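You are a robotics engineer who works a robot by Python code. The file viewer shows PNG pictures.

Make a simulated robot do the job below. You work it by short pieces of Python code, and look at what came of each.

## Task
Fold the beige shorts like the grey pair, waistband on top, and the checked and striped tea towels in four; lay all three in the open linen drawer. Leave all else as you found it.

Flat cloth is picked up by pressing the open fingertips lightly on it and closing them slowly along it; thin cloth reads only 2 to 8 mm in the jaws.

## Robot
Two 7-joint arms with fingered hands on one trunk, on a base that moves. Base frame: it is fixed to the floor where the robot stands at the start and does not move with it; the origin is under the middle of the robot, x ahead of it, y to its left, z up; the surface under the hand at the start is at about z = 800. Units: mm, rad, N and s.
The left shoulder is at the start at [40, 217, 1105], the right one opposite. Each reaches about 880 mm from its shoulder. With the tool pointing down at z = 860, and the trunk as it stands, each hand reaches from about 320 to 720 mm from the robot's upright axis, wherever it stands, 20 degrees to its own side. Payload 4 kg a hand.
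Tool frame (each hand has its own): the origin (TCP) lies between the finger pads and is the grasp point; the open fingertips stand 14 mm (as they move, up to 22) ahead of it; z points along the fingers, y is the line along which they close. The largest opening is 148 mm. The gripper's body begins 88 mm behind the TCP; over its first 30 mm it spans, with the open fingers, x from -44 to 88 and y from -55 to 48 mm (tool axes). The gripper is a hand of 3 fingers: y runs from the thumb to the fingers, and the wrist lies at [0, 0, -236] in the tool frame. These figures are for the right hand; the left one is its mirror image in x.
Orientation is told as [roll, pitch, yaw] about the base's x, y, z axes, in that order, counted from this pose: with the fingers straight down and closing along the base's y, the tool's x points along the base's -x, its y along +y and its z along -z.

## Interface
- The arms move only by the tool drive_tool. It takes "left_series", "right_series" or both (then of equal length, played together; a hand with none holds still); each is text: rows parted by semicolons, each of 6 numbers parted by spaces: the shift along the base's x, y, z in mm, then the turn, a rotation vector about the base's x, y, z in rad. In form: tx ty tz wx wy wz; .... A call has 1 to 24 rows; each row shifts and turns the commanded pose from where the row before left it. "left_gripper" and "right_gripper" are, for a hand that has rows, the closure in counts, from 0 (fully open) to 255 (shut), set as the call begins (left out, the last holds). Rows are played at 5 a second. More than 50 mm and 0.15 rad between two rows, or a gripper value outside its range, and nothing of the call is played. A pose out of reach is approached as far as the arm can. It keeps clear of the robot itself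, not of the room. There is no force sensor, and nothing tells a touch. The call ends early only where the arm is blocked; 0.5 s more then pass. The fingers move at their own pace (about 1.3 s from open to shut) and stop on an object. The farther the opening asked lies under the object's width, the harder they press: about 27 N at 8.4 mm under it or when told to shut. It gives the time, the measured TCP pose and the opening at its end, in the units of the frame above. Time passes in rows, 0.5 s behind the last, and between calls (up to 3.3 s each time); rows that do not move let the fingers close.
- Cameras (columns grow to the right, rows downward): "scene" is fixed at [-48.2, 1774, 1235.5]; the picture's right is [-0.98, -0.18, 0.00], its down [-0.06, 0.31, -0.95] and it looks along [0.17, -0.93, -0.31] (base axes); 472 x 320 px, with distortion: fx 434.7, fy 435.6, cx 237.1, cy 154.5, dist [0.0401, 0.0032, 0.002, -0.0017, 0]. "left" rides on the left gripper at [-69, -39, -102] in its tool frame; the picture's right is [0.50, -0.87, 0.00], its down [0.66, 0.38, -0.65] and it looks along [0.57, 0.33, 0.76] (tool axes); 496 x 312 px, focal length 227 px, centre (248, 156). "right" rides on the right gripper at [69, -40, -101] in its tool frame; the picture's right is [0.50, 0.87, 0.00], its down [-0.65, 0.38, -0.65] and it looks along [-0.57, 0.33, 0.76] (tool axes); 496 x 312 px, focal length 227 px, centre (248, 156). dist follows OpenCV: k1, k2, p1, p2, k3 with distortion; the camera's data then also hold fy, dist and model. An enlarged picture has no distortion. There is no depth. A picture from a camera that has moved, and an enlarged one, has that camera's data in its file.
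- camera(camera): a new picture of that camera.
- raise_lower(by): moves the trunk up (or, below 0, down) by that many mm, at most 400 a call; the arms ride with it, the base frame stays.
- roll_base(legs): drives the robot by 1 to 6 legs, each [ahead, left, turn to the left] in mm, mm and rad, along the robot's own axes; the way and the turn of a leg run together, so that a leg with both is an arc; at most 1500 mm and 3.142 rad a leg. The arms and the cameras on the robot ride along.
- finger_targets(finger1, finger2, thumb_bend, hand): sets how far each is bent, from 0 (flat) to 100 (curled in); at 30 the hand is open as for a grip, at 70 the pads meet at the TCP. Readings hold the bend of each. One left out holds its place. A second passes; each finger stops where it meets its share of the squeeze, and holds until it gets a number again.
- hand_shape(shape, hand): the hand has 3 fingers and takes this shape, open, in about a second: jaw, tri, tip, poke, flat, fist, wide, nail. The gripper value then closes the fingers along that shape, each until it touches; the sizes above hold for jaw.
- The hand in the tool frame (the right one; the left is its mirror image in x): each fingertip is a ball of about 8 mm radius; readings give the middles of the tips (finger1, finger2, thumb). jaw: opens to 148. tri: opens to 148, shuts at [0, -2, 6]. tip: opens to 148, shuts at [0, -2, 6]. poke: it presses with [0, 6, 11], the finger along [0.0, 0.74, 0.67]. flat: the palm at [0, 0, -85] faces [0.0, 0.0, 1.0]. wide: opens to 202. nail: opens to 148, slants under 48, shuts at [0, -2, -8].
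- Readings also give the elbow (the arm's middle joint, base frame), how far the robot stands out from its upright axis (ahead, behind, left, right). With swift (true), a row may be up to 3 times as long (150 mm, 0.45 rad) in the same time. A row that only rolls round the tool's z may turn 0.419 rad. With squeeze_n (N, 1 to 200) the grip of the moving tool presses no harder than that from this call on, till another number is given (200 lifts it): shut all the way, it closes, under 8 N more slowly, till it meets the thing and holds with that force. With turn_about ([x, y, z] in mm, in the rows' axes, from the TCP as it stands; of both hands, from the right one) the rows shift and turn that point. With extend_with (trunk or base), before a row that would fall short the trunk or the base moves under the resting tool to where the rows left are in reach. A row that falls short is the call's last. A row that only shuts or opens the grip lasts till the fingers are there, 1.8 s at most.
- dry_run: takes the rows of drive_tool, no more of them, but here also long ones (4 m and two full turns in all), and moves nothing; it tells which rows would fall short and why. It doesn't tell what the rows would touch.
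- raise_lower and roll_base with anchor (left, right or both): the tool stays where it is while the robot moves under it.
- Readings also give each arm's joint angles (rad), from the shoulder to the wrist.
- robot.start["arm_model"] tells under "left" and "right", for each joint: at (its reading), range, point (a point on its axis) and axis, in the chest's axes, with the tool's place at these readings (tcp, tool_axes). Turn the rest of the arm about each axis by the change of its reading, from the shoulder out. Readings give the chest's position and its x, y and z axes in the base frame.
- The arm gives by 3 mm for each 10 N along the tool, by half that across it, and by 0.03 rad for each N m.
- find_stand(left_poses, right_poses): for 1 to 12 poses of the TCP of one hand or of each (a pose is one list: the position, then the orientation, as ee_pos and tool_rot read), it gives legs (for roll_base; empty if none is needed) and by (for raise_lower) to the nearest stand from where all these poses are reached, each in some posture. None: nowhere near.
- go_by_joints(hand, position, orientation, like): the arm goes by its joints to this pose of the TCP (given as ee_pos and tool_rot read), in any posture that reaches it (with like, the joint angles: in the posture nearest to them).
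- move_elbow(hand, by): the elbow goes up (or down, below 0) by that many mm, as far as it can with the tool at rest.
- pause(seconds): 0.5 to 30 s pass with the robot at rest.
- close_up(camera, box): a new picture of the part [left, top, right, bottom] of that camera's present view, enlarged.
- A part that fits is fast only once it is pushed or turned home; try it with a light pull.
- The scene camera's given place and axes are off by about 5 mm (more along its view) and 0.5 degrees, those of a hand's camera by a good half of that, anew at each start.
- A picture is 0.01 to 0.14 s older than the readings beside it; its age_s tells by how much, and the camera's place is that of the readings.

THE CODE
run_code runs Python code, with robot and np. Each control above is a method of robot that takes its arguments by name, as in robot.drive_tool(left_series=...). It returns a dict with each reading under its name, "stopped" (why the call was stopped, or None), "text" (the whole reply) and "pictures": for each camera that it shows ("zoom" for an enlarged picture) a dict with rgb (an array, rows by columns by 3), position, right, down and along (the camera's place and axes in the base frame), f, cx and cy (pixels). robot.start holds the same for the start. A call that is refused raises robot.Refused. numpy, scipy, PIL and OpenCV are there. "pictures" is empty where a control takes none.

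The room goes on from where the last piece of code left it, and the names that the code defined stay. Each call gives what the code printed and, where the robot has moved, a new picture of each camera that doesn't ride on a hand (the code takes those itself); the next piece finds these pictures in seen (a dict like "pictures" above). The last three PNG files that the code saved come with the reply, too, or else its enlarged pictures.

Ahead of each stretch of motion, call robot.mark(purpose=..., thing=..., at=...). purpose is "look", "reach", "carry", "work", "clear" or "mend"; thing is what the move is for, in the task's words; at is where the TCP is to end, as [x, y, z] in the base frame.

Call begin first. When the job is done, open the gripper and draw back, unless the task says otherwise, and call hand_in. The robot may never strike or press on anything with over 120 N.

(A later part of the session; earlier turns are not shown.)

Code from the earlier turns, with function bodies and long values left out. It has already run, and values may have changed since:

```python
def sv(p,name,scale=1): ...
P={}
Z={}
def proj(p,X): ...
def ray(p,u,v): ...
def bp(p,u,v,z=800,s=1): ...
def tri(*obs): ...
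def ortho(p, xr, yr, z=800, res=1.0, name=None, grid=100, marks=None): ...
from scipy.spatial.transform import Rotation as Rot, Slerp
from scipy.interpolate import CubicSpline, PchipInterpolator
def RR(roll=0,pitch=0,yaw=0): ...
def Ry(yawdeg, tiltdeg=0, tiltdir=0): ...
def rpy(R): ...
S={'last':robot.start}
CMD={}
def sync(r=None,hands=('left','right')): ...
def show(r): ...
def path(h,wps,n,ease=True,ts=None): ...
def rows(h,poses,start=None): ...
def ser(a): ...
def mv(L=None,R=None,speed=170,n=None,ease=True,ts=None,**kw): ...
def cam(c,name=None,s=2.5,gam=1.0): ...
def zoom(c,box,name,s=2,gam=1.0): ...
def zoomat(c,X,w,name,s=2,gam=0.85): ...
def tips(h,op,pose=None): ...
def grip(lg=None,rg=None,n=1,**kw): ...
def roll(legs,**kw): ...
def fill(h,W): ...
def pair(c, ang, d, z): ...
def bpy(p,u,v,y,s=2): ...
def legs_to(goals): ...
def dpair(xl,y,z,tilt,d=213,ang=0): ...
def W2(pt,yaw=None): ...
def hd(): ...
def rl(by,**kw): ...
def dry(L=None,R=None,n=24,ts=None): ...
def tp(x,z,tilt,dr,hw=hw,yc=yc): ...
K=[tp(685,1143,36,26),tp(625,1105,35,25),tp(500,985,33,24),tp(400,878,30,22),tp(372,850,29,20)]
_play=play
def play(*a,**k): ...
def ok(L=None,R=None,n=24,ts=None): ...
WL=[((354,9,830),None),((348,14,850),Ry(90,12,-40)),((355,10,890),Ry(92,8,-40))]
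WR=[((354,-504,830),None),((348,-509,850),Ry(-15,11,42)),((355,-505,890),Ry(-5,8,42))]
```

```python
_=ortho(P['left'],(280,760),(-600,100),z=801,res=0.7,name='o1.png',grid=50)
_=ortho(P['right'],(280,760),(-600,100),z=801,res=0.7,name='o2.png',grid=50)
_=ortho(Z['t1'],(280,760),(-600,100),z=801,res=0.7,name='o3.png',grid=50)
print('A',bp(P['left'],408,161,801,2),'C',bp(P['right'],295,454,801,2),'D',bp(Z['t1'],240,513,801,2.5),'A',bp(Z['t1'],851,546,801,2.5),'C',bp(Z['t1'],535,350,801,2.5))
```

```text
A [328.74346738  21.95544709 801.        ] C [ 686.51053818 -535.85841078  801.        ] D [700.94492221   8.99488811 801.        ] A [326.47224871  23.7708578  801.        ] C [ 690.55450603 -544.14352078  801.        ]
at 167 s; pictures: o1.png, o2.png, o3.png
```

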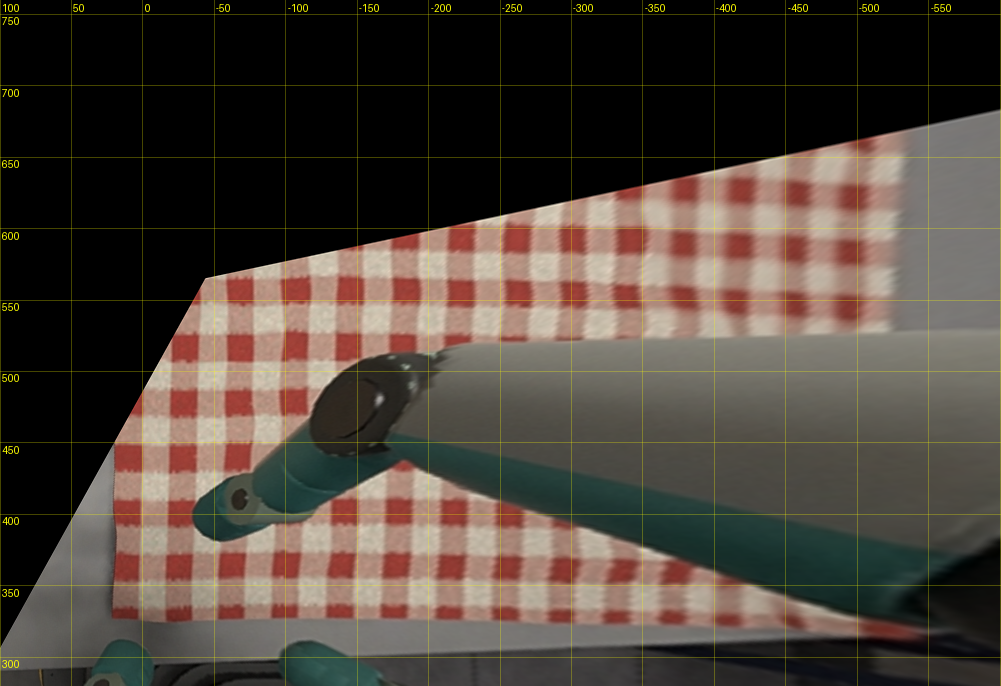

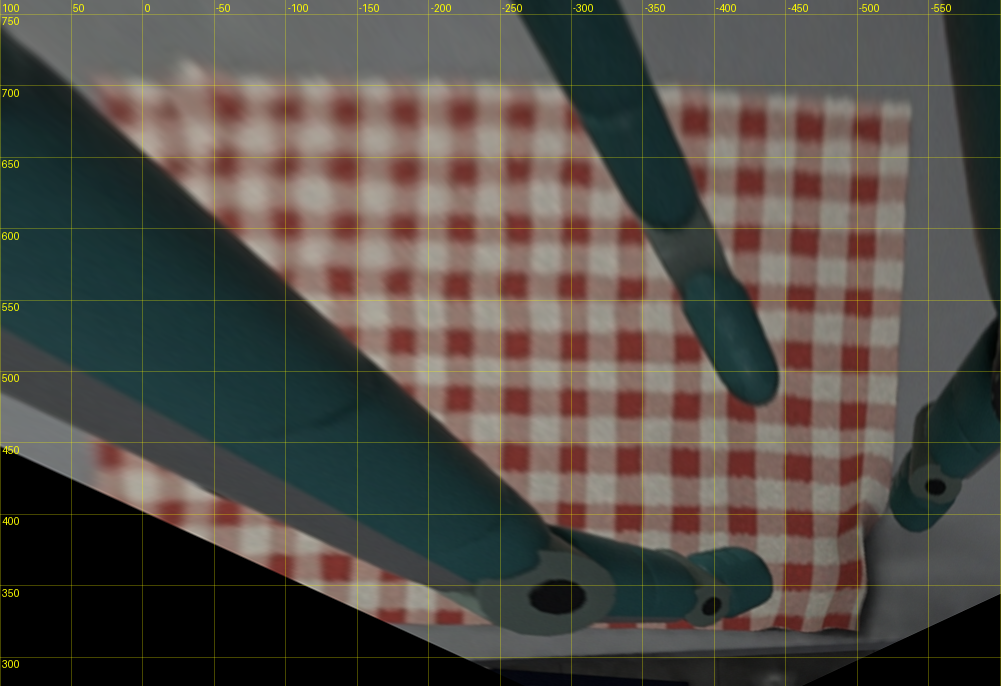

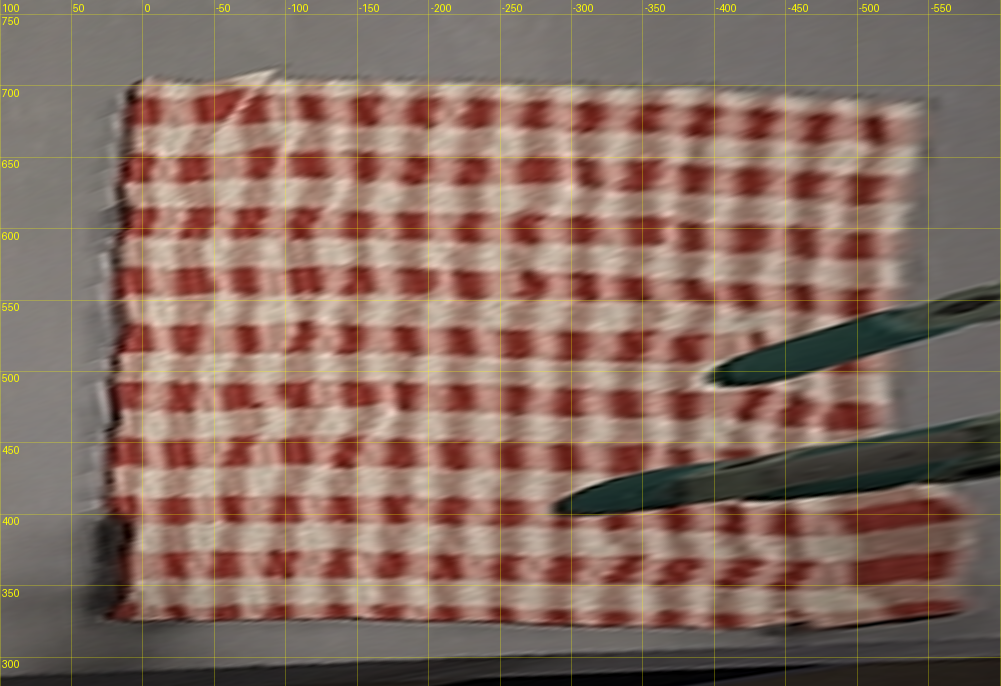

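```python
robot.mark(purpose='reach',thing='checked tea towel',at=[342,-249,868])
r=roll(legs_to([(0,-272,0.42)]))
WL=[((330,-100,900),Ry(130)),((342,-249,868),Ry(149))]
WR=[((520,-330,905),Ry(80)),((620,-285,895),Ry(150)),((684,-257,868),Ry(209))]
pl=path('left',WL,26);pr=path('right',WR,26)
print(np.linalg.norm(rows('right',pr)[:,3:],axis=1).max(), ok(WL,WR))
```

```text
t 169.1 stopped None base [6.0, -270.1, 0.421] chest z 1226.6
  left [195.5, 109.5, 893.2] [-0.102, 0.094, 2.029] open 61.4 cmd [195.5 109.5 893.2] elb [-59.9, 291.6, 1117.2] q [0.787, 1.152, -1.058, 2.436, -2.58, 1.85, 0.646]
  right [410.6, -359.0, 891.5] [0.101, -0.093, 0.338] open 61.4 cmd [ 410.6 -359.   891.5] elb [409.4, -667.9, 1135.6] q [1.04, 1.093, -1.363, 2.431, -2.55, 1.759, 2.419]
0.14894992536341004 True
at 169 s; pictures: scene
```

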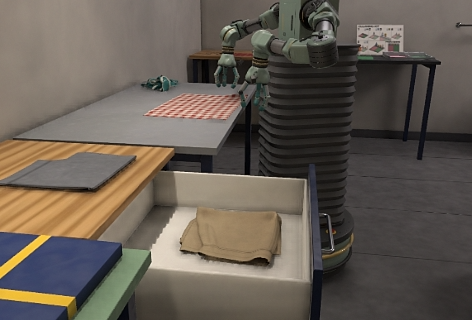

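```python
pl=path('left',WL,24);pr=path('right',WR,24,ease=False)
print(np.linalg.norm(rows('right',pr)[:,3:],axis=1).max())
r=play(pl,pr,lg=152,rg=152)
cam('left','left.png',2,0.7);cam('right','right.png',2,0.7)
_=ortho(P['left'],(280,760),(-600,100),z=801,res=0.7,name='o1.png',grid=50,marks=tips('left',60))
_=ortho(P['right'],(280,760),(-600,100),z=801,res=0.7,name='o2.png',grid=50,marks=tips('right',60))
```

```text
0.13804554957743045
t 175.2 stopped None base [6.1, -270.1, 0.421] chest z 1227.4
  left [341.4, -248.8, 870.4] [0.006, 0.0, 2.596] open 60.5 cmd [ 342. -249.  868.] elb [288.3, 28.4, 1108.6] q [1.246, -0.082, -1.656, 1.829, -2.532, 1.946, 1.894]
  right [682.9, -257.4, 869.1] [-0.002, -0.001, -2.635] open 60.6 cmd [ 684. -257.  868.] elb [494.0, -453.6, 1190.7] q [1.48, 0.489, -1.84, 0.991, -1.902, 1.503, -1.599]
at 175 s; pictures: scene, right.png, o1.png, o2.png
```

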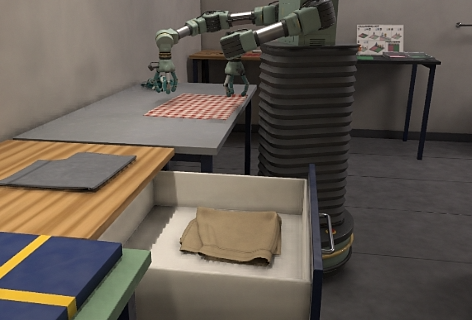

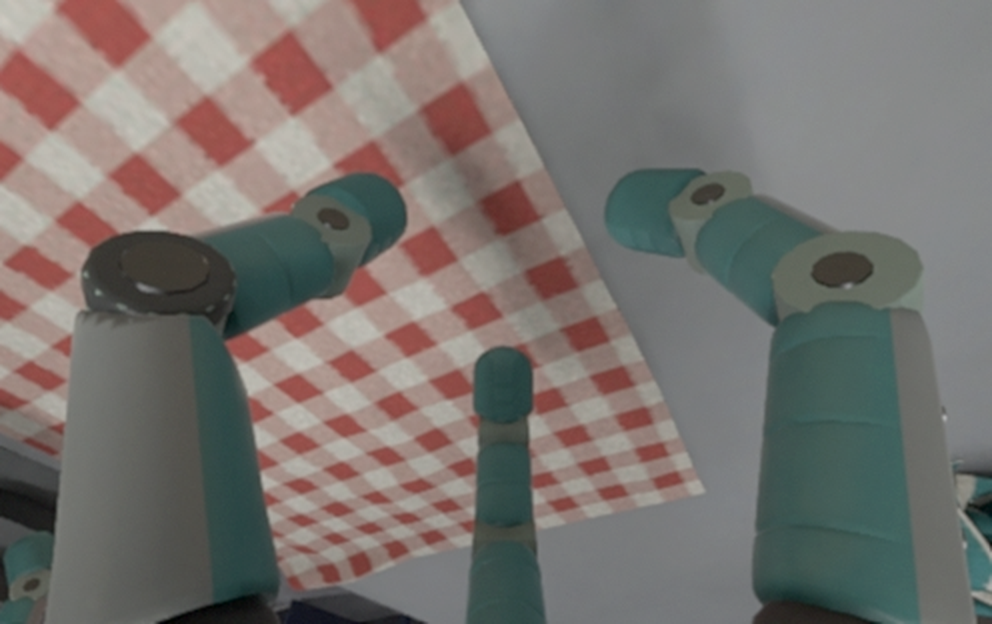

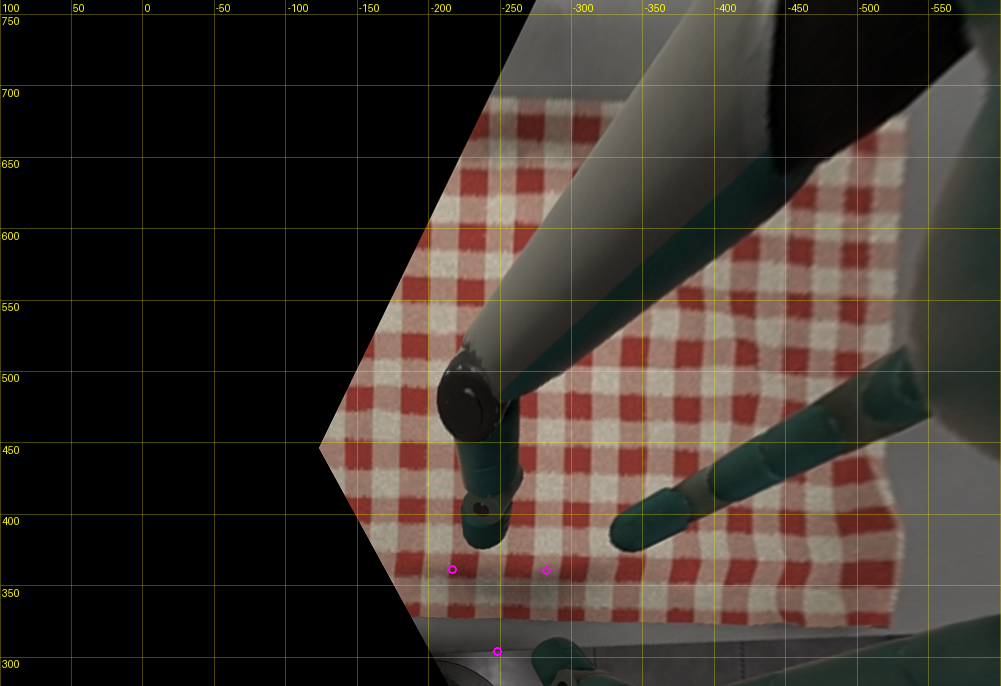

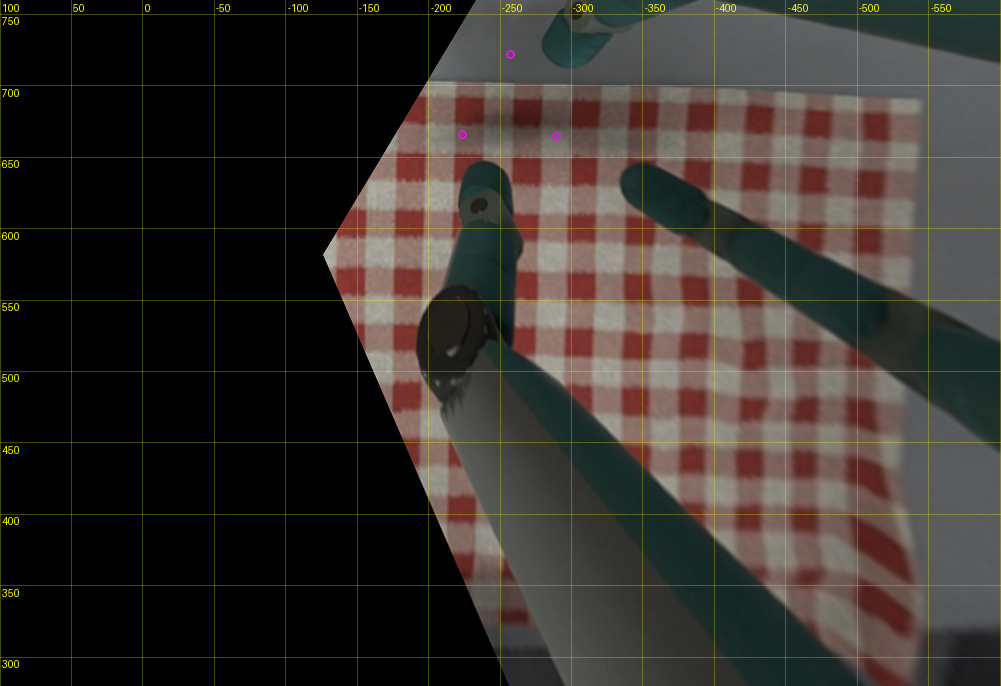

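```python
robot.mark(purpose='reach',thing='checked tea towel',at=[343,-253,811])
r=mv(L=[((343,-253,830),None),((343,-253,810.5),None)],R=[((685,-259,830),None),((685,-259,811.5),None)],speed=90)
L=fill('left',[((348,-253,810.5),None),((350,-253,810.5),None)])
R=fill('right',[((680,-259,811.5),None),((678,-259,811.5),None)])
r=play(L,R,lg=190,rg=190)
print(r['left_bend'],r['right_bend'])
zoom('scene',[130,70,260,130],'t1',gam=0.7,s=2.5)
cam('left','left.png',2,0.7);cam('right','right.png',2,0.7)
```

```text
t 176.6 stopped None base [6.1, -270.1, 0.421] chest z 1226.3
  left [343.1, -253.6, 814.4] [0.003, 0.008, 2.593] open 61.6 cmd [ 343.  -253.   810.5] elb [279.7, 17.0, 1083.2] q [1.176, -0.094, -1.756, 1.735, -2.553, 1.805, 1.92]
  right [683.3, -258.0, 816.0] [0.0, -0.001, -2.637] open 61.1 cmd [ 685.  -259.   811.5] elb [486.2, -434.5, 1152.8] q [1.374, 0.435, -1.826, 0.859, -1.892, 1.415, -1.628]
t 177.7 stopped None base [6.1, -270.1, 0.421] chest z 1226.8
  left [350.5, -252.0, 812.1] [0.006, 0.001, 2.596] open 16.2 cmd [ 350.  -253.   810.5] elb [280.0, 17.3, 1086.8] q [1.176, -0.096, -1.752, 1.705, -2.543, 1.796, 1.899]
  right [678.0, -257.7, 812.1] [-0.004, -0.001, -2.635] open 15.2 cmd [ 678.  -259.   811.5] elb [488.1, -443.8, 1149.1] q [1.372, 0.457, -1.827, 0.923, -1.906, 1.403, -1.581]
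[71.0, 72.0, 66.0] [71.0, 71.0, 66.0]
at 178 s; pictures: scene, t1.png, left.png, right.png
```

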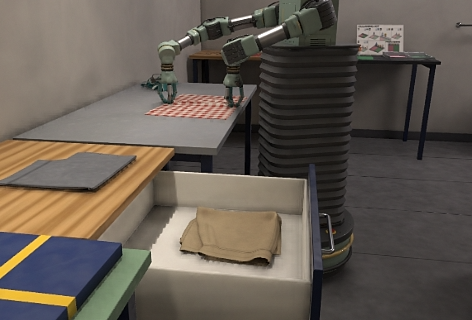

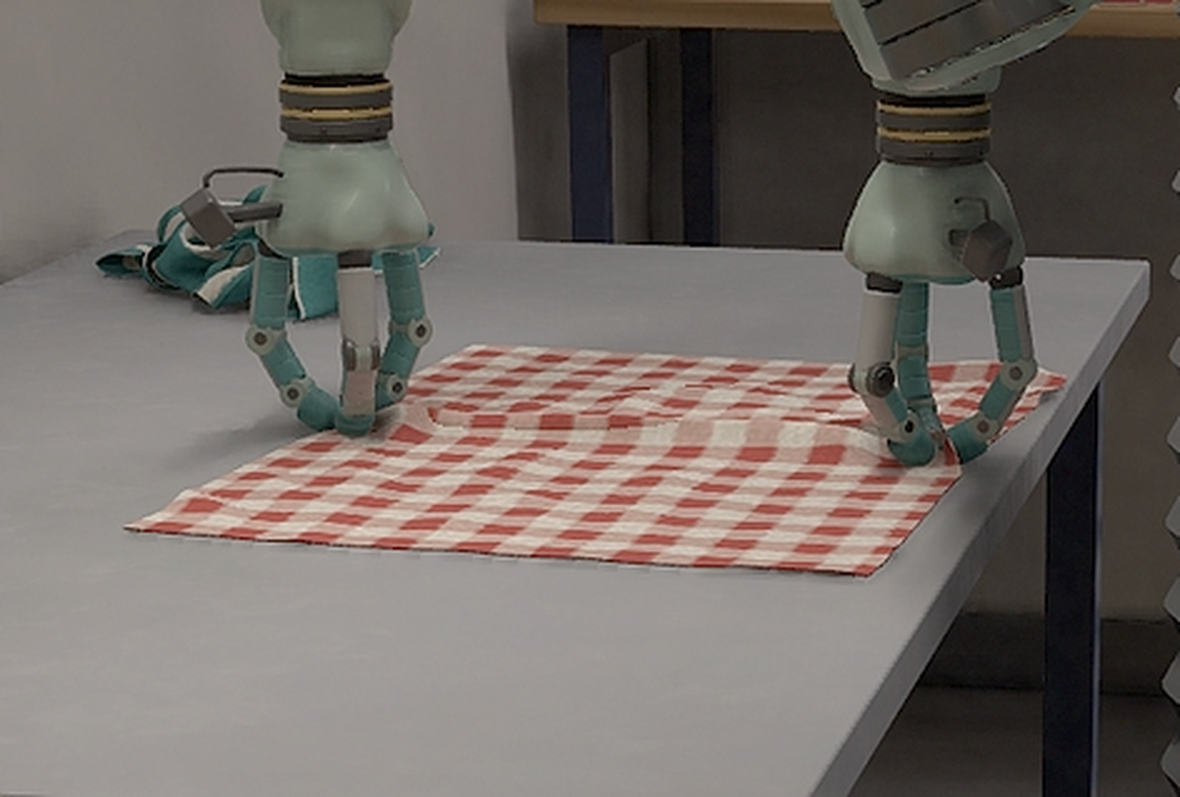

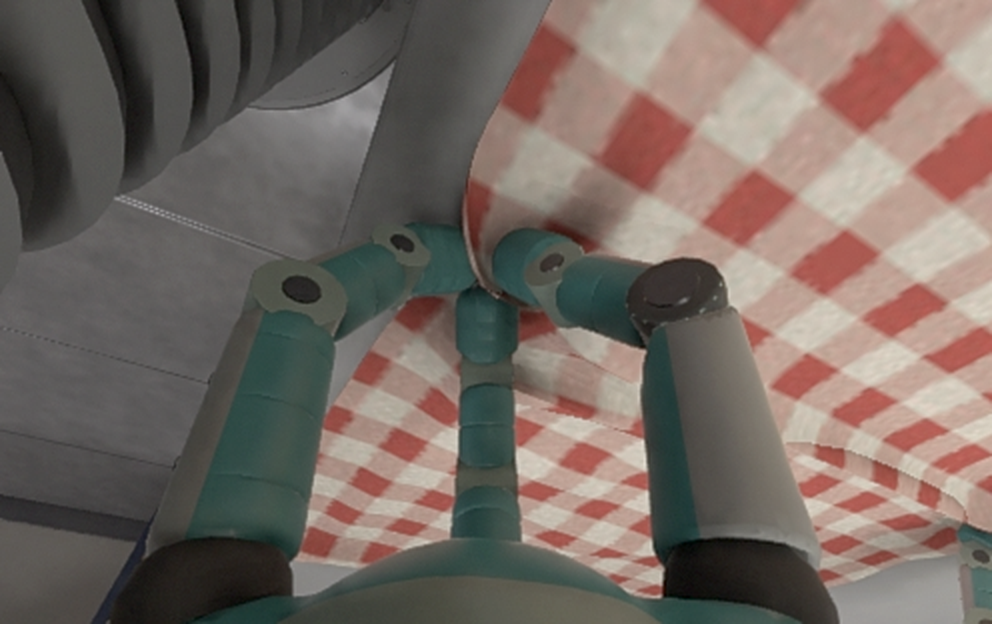

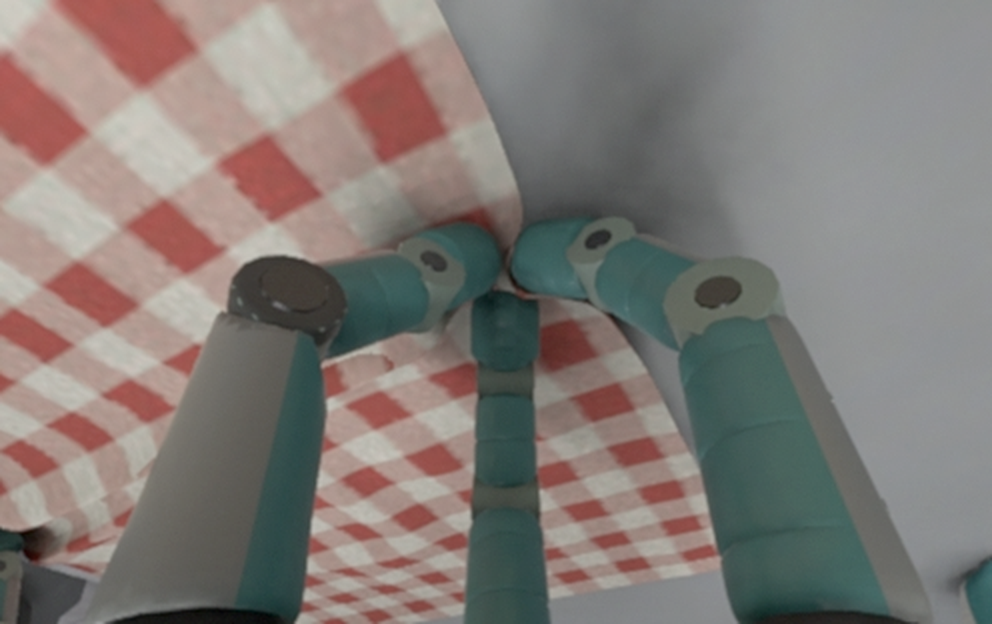

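```python
zoom('left',[180,90,320,190],'lz',gam=0.7,s=2);zoom('right',[180,90,320,190],'rz',gam=0.7,s=2)
zoom('scene',[150,90,245,125],'t1',gam=0.7,s=3)
r=robot.camera(camera='scene'); print(r.get('left_bend'),r.get('right_bend'),r.get('left_fingertips'),r.get('right_fingertips'),r.get('left_opening'),r.get('right_opening'))
```

```text
None None None None None None
at 178 s; pictures: lz.png, rz.png, t1.png
```

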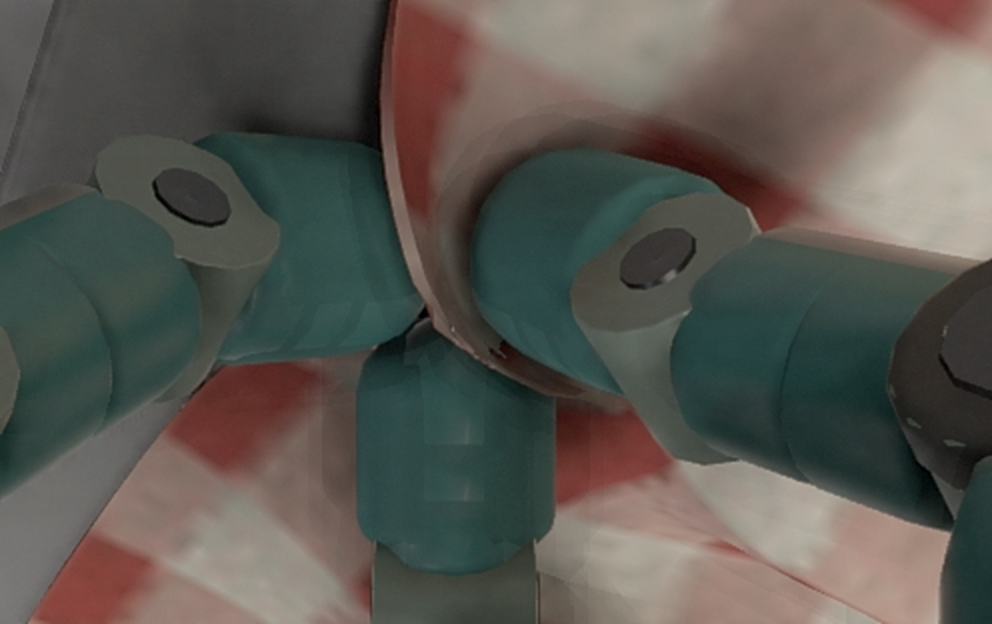

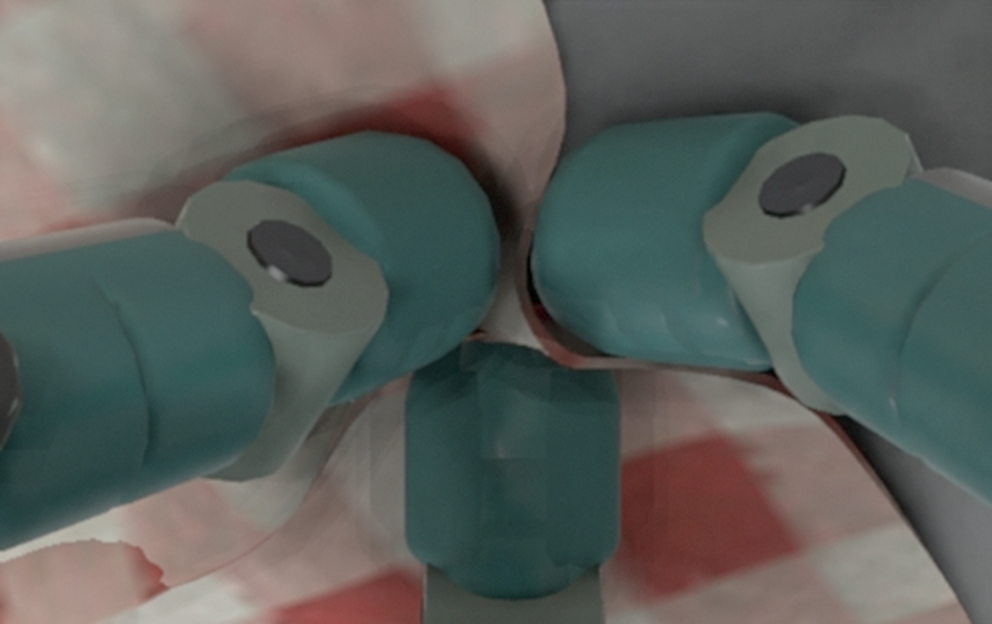

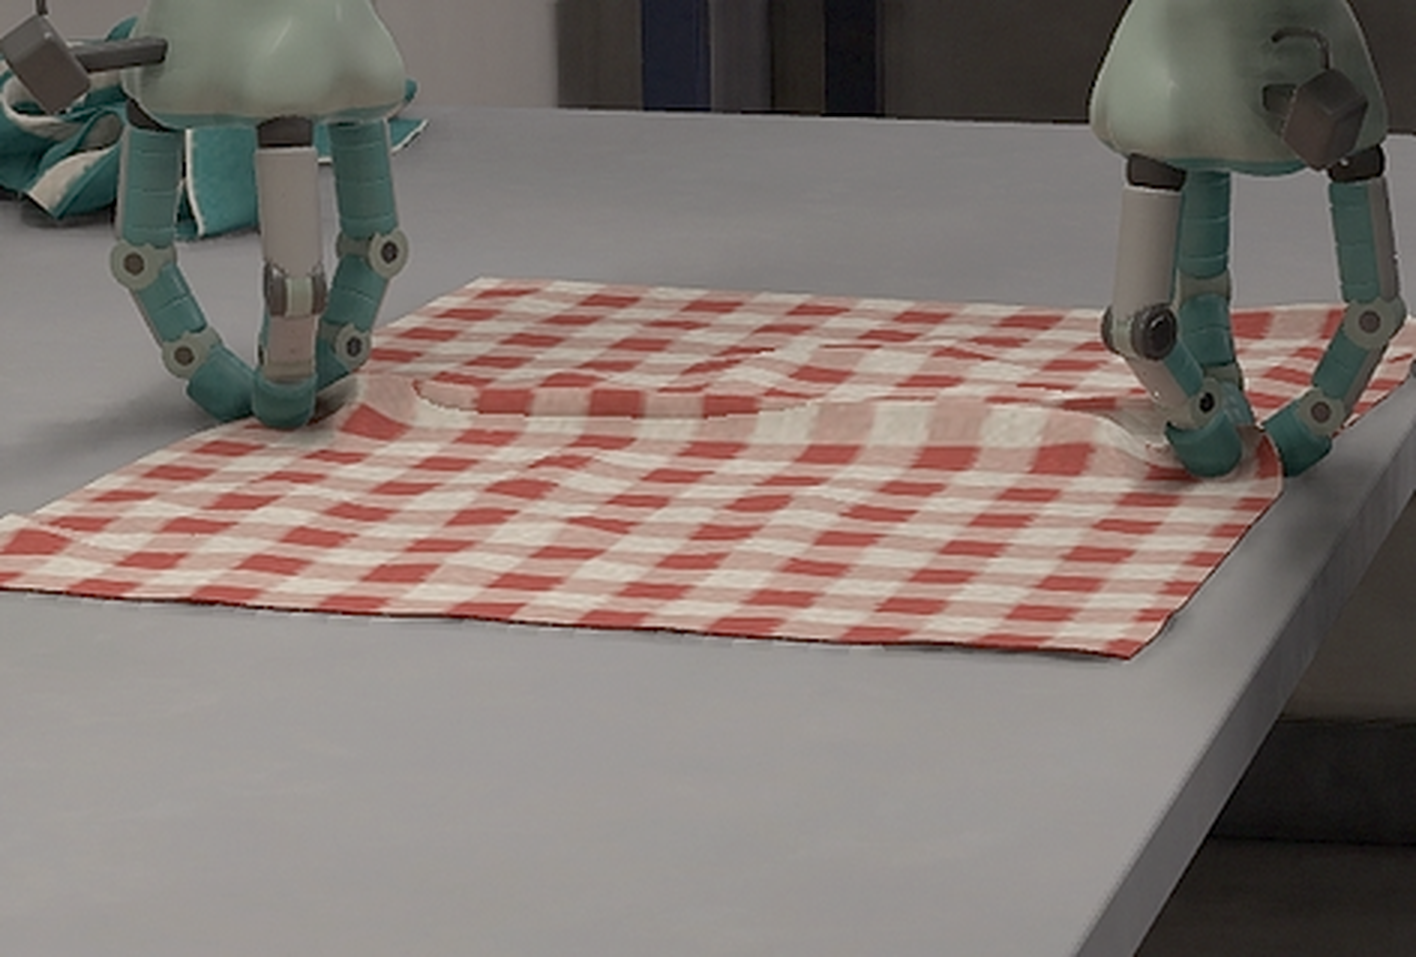

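```python
r=robot.finger_targets(finger1=72,finger2=72,thumb_bend=72,hand='left')
r=robot.finger_targets(finger1=72,finger2=72,thumb_bend=72,hand='right'); show(r)
print(r['left_bend'],r['right_bend'],r['left_fingertips'],r['right_fingertips'])
robot.mark(purpose='work',thing='checked tea towel',at=[352,-253,865])
r=mv(L=[((352,-253,865),None)],R=[((676,-259,865),None)],speed=60)
print(r['left_bend'],r['right_bend'],r['left_fingertips'],r['right_fingertips'])
zoom('left',[180,90,320,190],'lz',gam=0.7,s=2);zoom('right',[180,90,320,190],'rz',gam=0.7,s=2)
zoom('scene',[150,80,245,125],'t1',gam=0.7,s=3)
```

```text
t 180.9 stopped None base [6.1, -270.1, 0.421] chest z 1227.2
  left [350.2, -252.1, 815.1] [0.004, 0.003, 2.596] open 1.2 cmd [ 350.  -253.   810.5] elb [281.4, 19.2, 1084.4] q [1.182, -0.096, -1.749, 1.707, -2.541, 1.799, 1.899]
  right [677.4, -256.6, 815.3] [-0.005, 0.001, -2.639] open 1.2 cmd [ 678.  -259.   811.5] elb [488.4, -440.9, 1153.1] q [1.377, 0.457, -1.826, 0.92, -1.902, 1.407, -1.588]
[69.0, 69.0, 69.0] [69.0, 69.0, 70.0] [[-8.4, 6.2, 5.4], [7.8, 6.8, 4.9], [-0.2, -9.6, 4.1]] [[7.8, 4.5, 6.9], [-9.5, 6.0, 5.4], [0.1, -9.2, 6.2]]
t 182.5 stopped None base [6.1, -270.1, 0.421] chest z 1226.5
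  left [353.1, -253.5, 867.0] [0.006, 0.0, 2.594] open 1.6 cmd [ 352. -253.  865.] elb [294.7, 23.6, 1120.2] q [1.276, -0.101, -1.686, 1.777, -2.475, 1.876, 1.904]
  right [674.9, -258.7, 865.6] [-0.003, -0.003, -2.635] open 1.0 cmd [ 676. -259.  865.] elb [493.0, -459.5, 1187.0] q [1.482, 0.51, -1.845, 1.054, -1.913, 1.487, -1.55]
[69.0, 69.0, 69.0] [69.0, 69.0, 70.0] [[-8.4, 6.2, 5.4], [7.9, 6.4, 5.4], [-0.3, -9.7, 5.7]] [[8.0, 5.7, 6.7], [-9.5, 6.0, 5.4], [0.1, -9.2, 6.2]]
at 182 s; pictures: scene, lz.png, rz.png, t1.png
```

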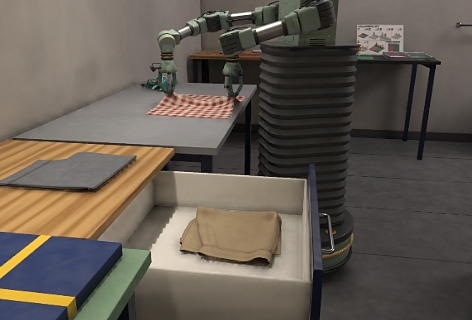

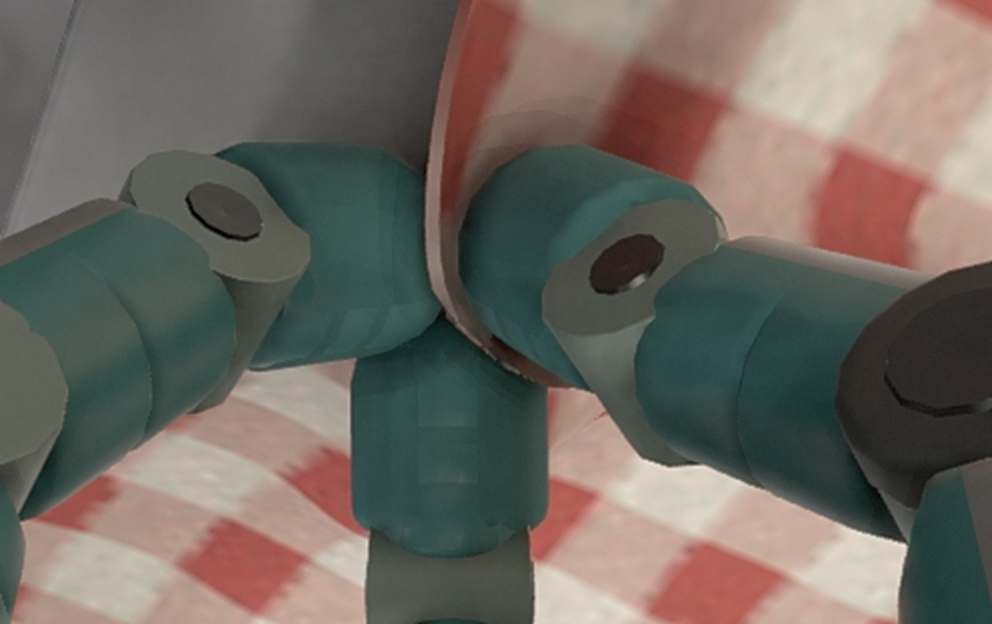

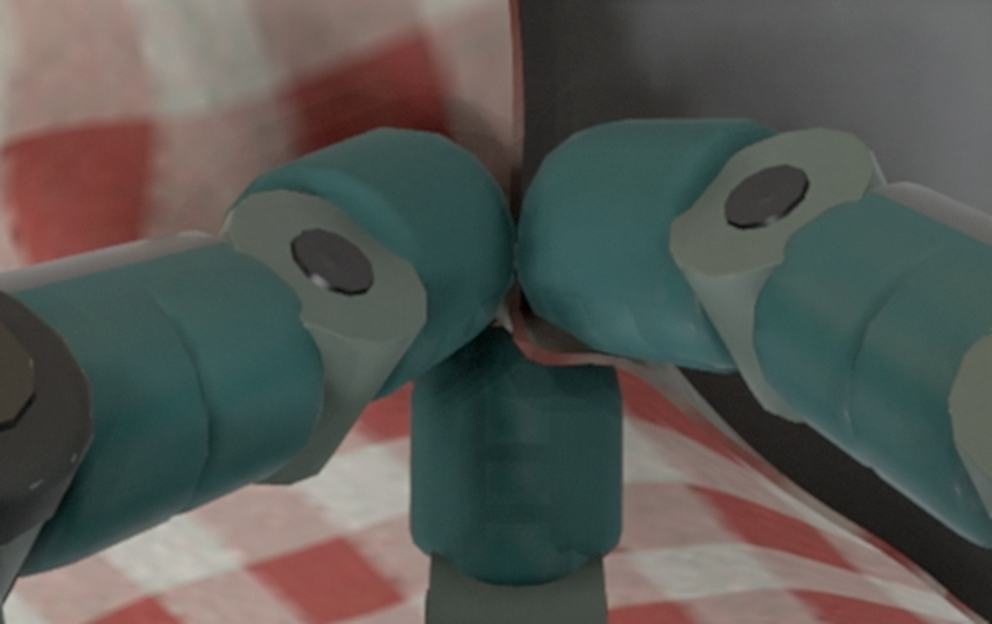

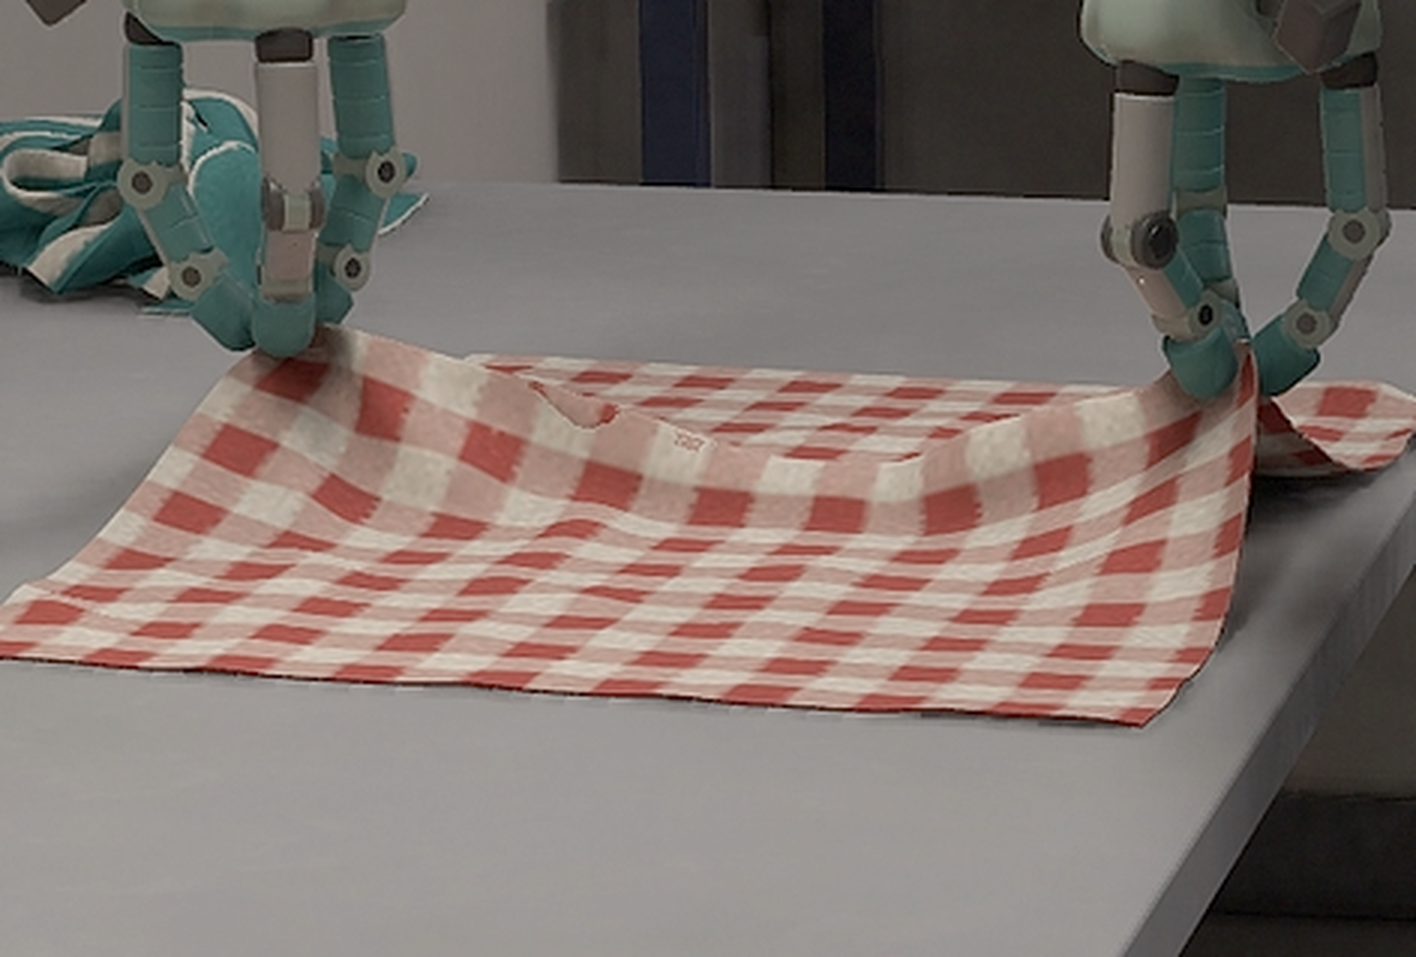

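```python
def pp(c,ang,d,z,tilt=0,yl=150,yr=210):
    a,b=pair(c,ang,d,z); return (a,Ry(yl+ang,tilt,ang+90)),(b,Ry(yr+ang,tilt,ang+90))
K=[pp((514,-256),-1,336,940),pp((520,-257),-5,337,1040),pp((560,-262),-30,337,1100,5),pp((625,-272),-65,337,1112,16),pp((672,-280),-90,337,1112,28)]
WL=[k[0] for k in K];WR=[k[1] for k in K]
print(ok(WL,WR))
```

```text
True
at 182 s; pictures: scene
```

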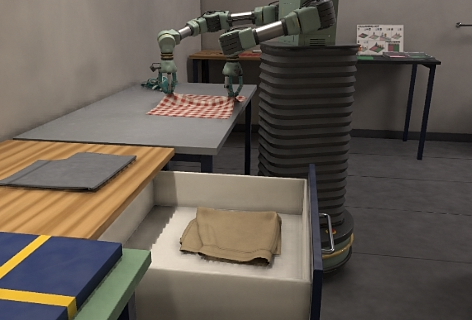

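```python
def pairpath(keys,speed=130,yl=150,yr=210,ease=True,n=None):
    # keys: cx,cy,ang,d,z,tilt ; first key is the present state
    keys=np.array(keys,float); f=lambda k: pp(k[:2],k[2],k[3],k[4],k[5],yl,yr)
    E=[f(k) for k in keys]
    d=[max(max(np.linalg.norm(np.subtract(E[i+1][j][0],E[i][j][0])),250*Rot.from_matrix(E[i+1][j][1]@E[i][j][1].T).magnitude()) for j in (0,1)) for i in range(len(E)-1)]
    t=np.r_[0,np.cumsum(d)]; T=t[-1]; t/=T
    n=n or max(2,int(np.ceil(T/(speed/5))))
    u=np.arange(1,n+1)/n
    if ease:
        g=np.linspace(0,1,201); v=np.minimum(1,np.minimum(g,1-g)/0.15+0.2); c=np.r_[0,np.cumsum((v[1:]+v[:-1])/2)]; u=np.clip(np.interp(u,g,c/c[-1]),0,1)
    Q=[f(k) for k in PchipInterpolator(t,keys)(u)]
    return [(np.array(q[0][0]),q[0][1]) for q in Q],[(np.array(q[1][0]),q[1][1]) for q in Q]
def okp(L,R):
    st=max(1,int(np.ceil(len(L)/24))); idx=list(range(len(L)-1,-1,-st))[::-1]
    t=robot.dry_run(left_series=ser(rows('left',[L[i] for i in idx])),right_series=ser(rows('right',[R[i] for i in idx])))['text']
    good='every row is in reach' in t
    if not good: print('\n'.join(l[:230] for l in t.split('\n') if 'fingertips' not in l))
    return good
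L,R=pairpath([(514,-256,-1,324,865,0),(514,-256,-1,336,940,0),(520,-257,-5,337,1040,0),(560,-262,-30,337,1100,5),(625,-272,-65,337,1112,16),(672,-280,-90,337,1112,28)],n=24)
print(np.linalg.norm(rows('left',L)[:,:3],axis=1).max(),np.linalg.norm(rows('left',L)[:,3:],axis=1).max())
L,R=pairpath([(514,-256,-1,324,865,0),(514,-256,-1,336,940,0),(520,-257,-5,337,1040,0),(560,-262,-30,337,1100,5),(625,-272,-65,337,1112,16),(672,-280,-90,337,1112,28)],speed=115)
assert okp(L,R)
robot.mark(purpose='work',thing='checked tea towel',at=[672,-112,1112])
r=play(L,R)
zoom('scene',[110,10,260,130],'t1',gam=0.7,s=2.5)
cam('left','left.png',2,0.7);cam('right','right.png',2,0.7)
```

```text
29.441892166645356 0.12818232471983373
t 189.6 stopped None base [6.1, -270.1, 0.421] chest z 1227.5
  left [670.0, -111.7, 1112.2] [-0.431, -0.234, 1.098] open 1.7 cmd [ 672.  -111.5 1112. ] elb [305.3, 14.9, 1299.7] q [1.773, -0.131, -1.63, 0.86, -2.056, 1.456, -0.328]
  right [670.5, -449.4, 1113.1] [-0.428, 0.24, 2.049] open 0.9 cmd [ 672.  -448.5 1112. ] elb [408.8, -681.5, 1287.8] q [1.967, 1.164, -1.773, 1.873, -2.363, 1.759, 0.049]
at 190 s; pictures: scene, t1.png, left.png, right.png
```

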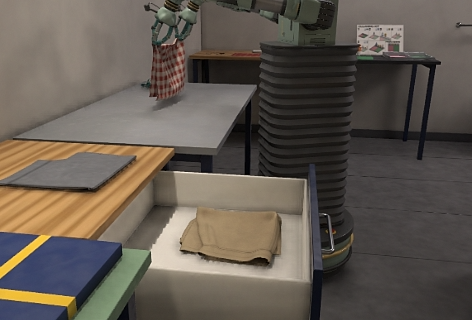

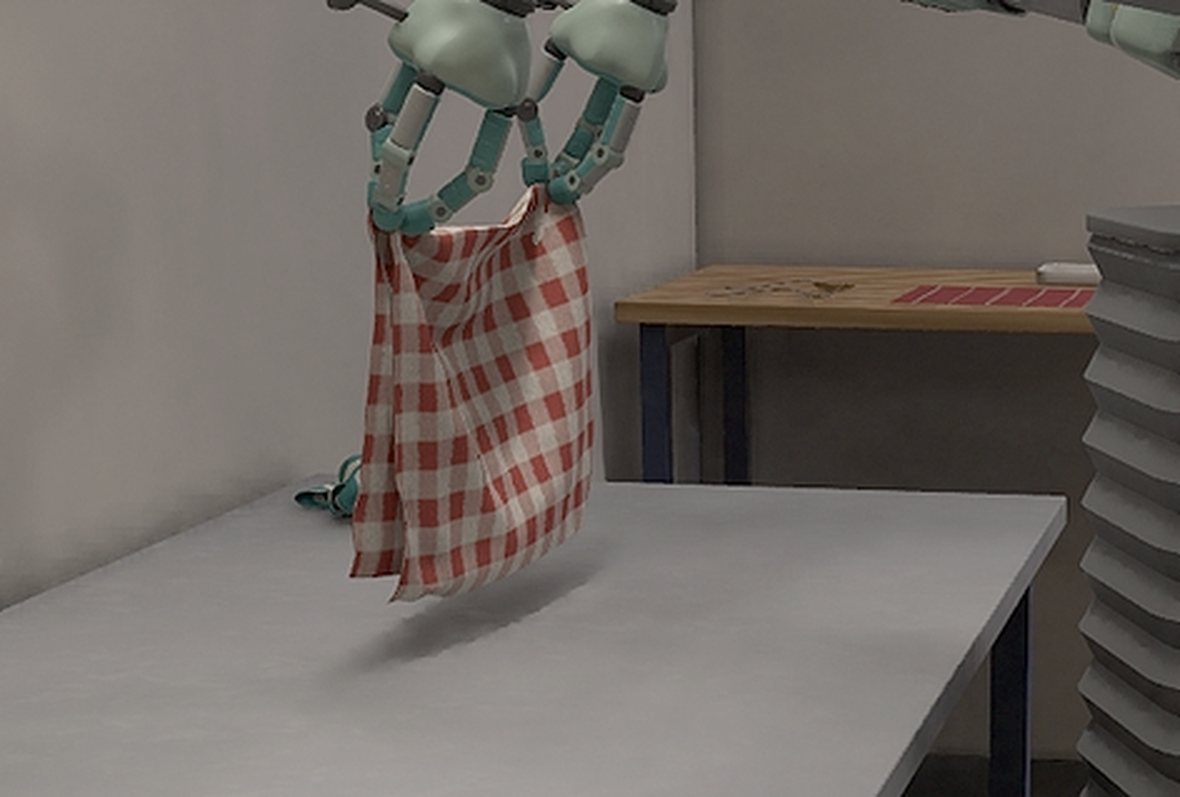

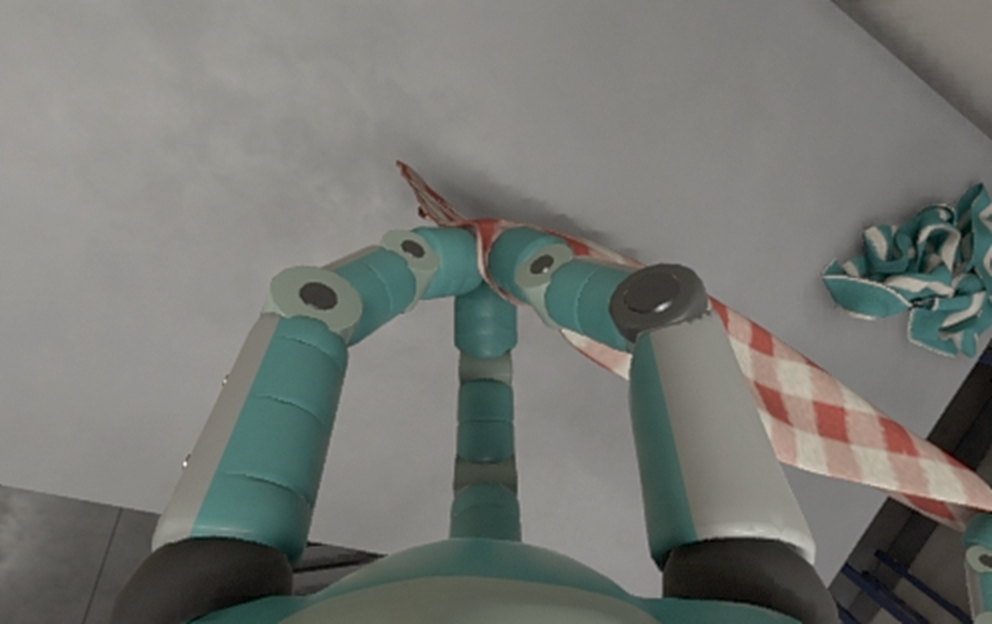

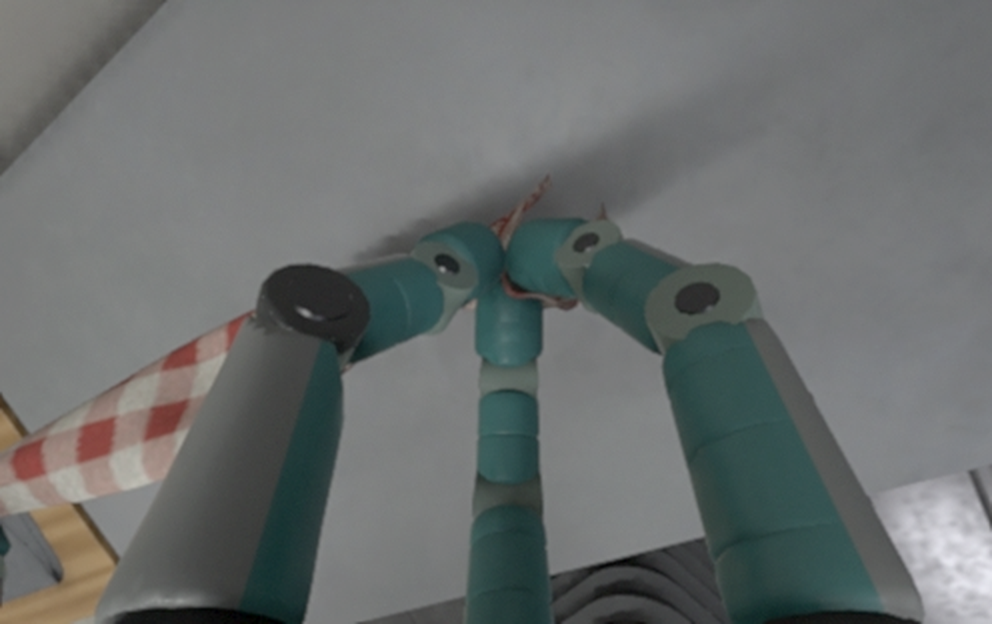

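```python
print(bpy(Z['t1'],391,600,-100,2.5),bpy(Z['t1'],350,576,-100,2.5),bpy(Z['t1'],578,535,-450,2.5),bpy(Z['t1'],500,575,-280,2.5))
keys=[(672,-280,-90,337,1112,28),(668,-280,-90,341,1095,28),(640,-280,-90,342,1068,28),(590,-280,-90,343,1042,27),(480,-280,-90,343,940,24),(400,-280,-90,344,858,18),(368,-280,-90,345,826,14)]
L,R=pairpath(keys,speed=125); print(len(L),okp(L,R))
```

```text
[ 681.48450266 -100.          847.71244665] [ 710.22274161 -100.          863.39897993] [ 656.50569285 -450.          833.74595417] [ 664.52509791 -280.          832.4779082 ]
right hand would fall short: row 11, 12, 13, 14, 15, 16 (row 11: joint 4 at its end (1 is at the shoulder); short by 29.0 mm and 0.017 rad; the last pose is in reach with the trunk moved by 50.0 mm; with extend_with the robot look
17 False
at 190 s; pictures: scene
```

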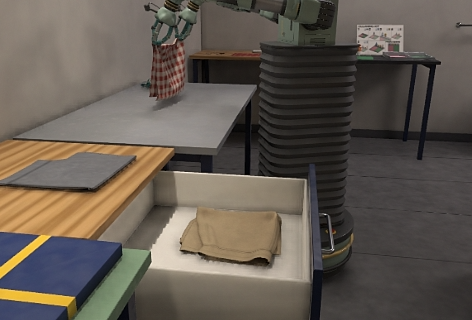

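```python
keys=[(672,-280,-90,337,1112,28),(669,-280,-90,341,1088,27),(640,-280,-90,342,1058,23),(590,-280,-90,343,1028,16),(480,-280,-90,343,930,4),(405,-280,-90,344,855,1),(372,-280,-90,345,824,0)]
L,R=pairpath(keys,speed=125); assert okp(L,R)
robot.mark(purpose='work',thing='checked tea towel',at=[372,-108,824])
r=play(L,R)
zoom('scene',[130,60,260,135],'t1',gam=0.7,s=2.5)
cam('left','left.png',2,0.7);cam('right','right.png',2,0.7)
```

```text
t 194.9 stopped None base [6.1, -270.1, 0.421] chest z 1226.3
  left [369.5, -106.7, 824.2] [0.001, 0.003, 1.045] open 1.3 cmd [ 372.  -107.5  824. ] elb [254.0, 133.0, 1146.5] q [1.377, 0.222, -1.881, 1.815, -2.295, 1.522, 0.276]
  right [371.1, -452.0, 824.0] [0.002, -0.004, 2.094] open 0.7 cmd [ 372.  -452.5  824. ] elb [388.4, -708.9, 1173.2] q [1.264, 1.246, -1.974, 2.435, -2.611, 1.445, 0.803]
at 195 s; pictures: scene, t1.png, left.png, right.png
```

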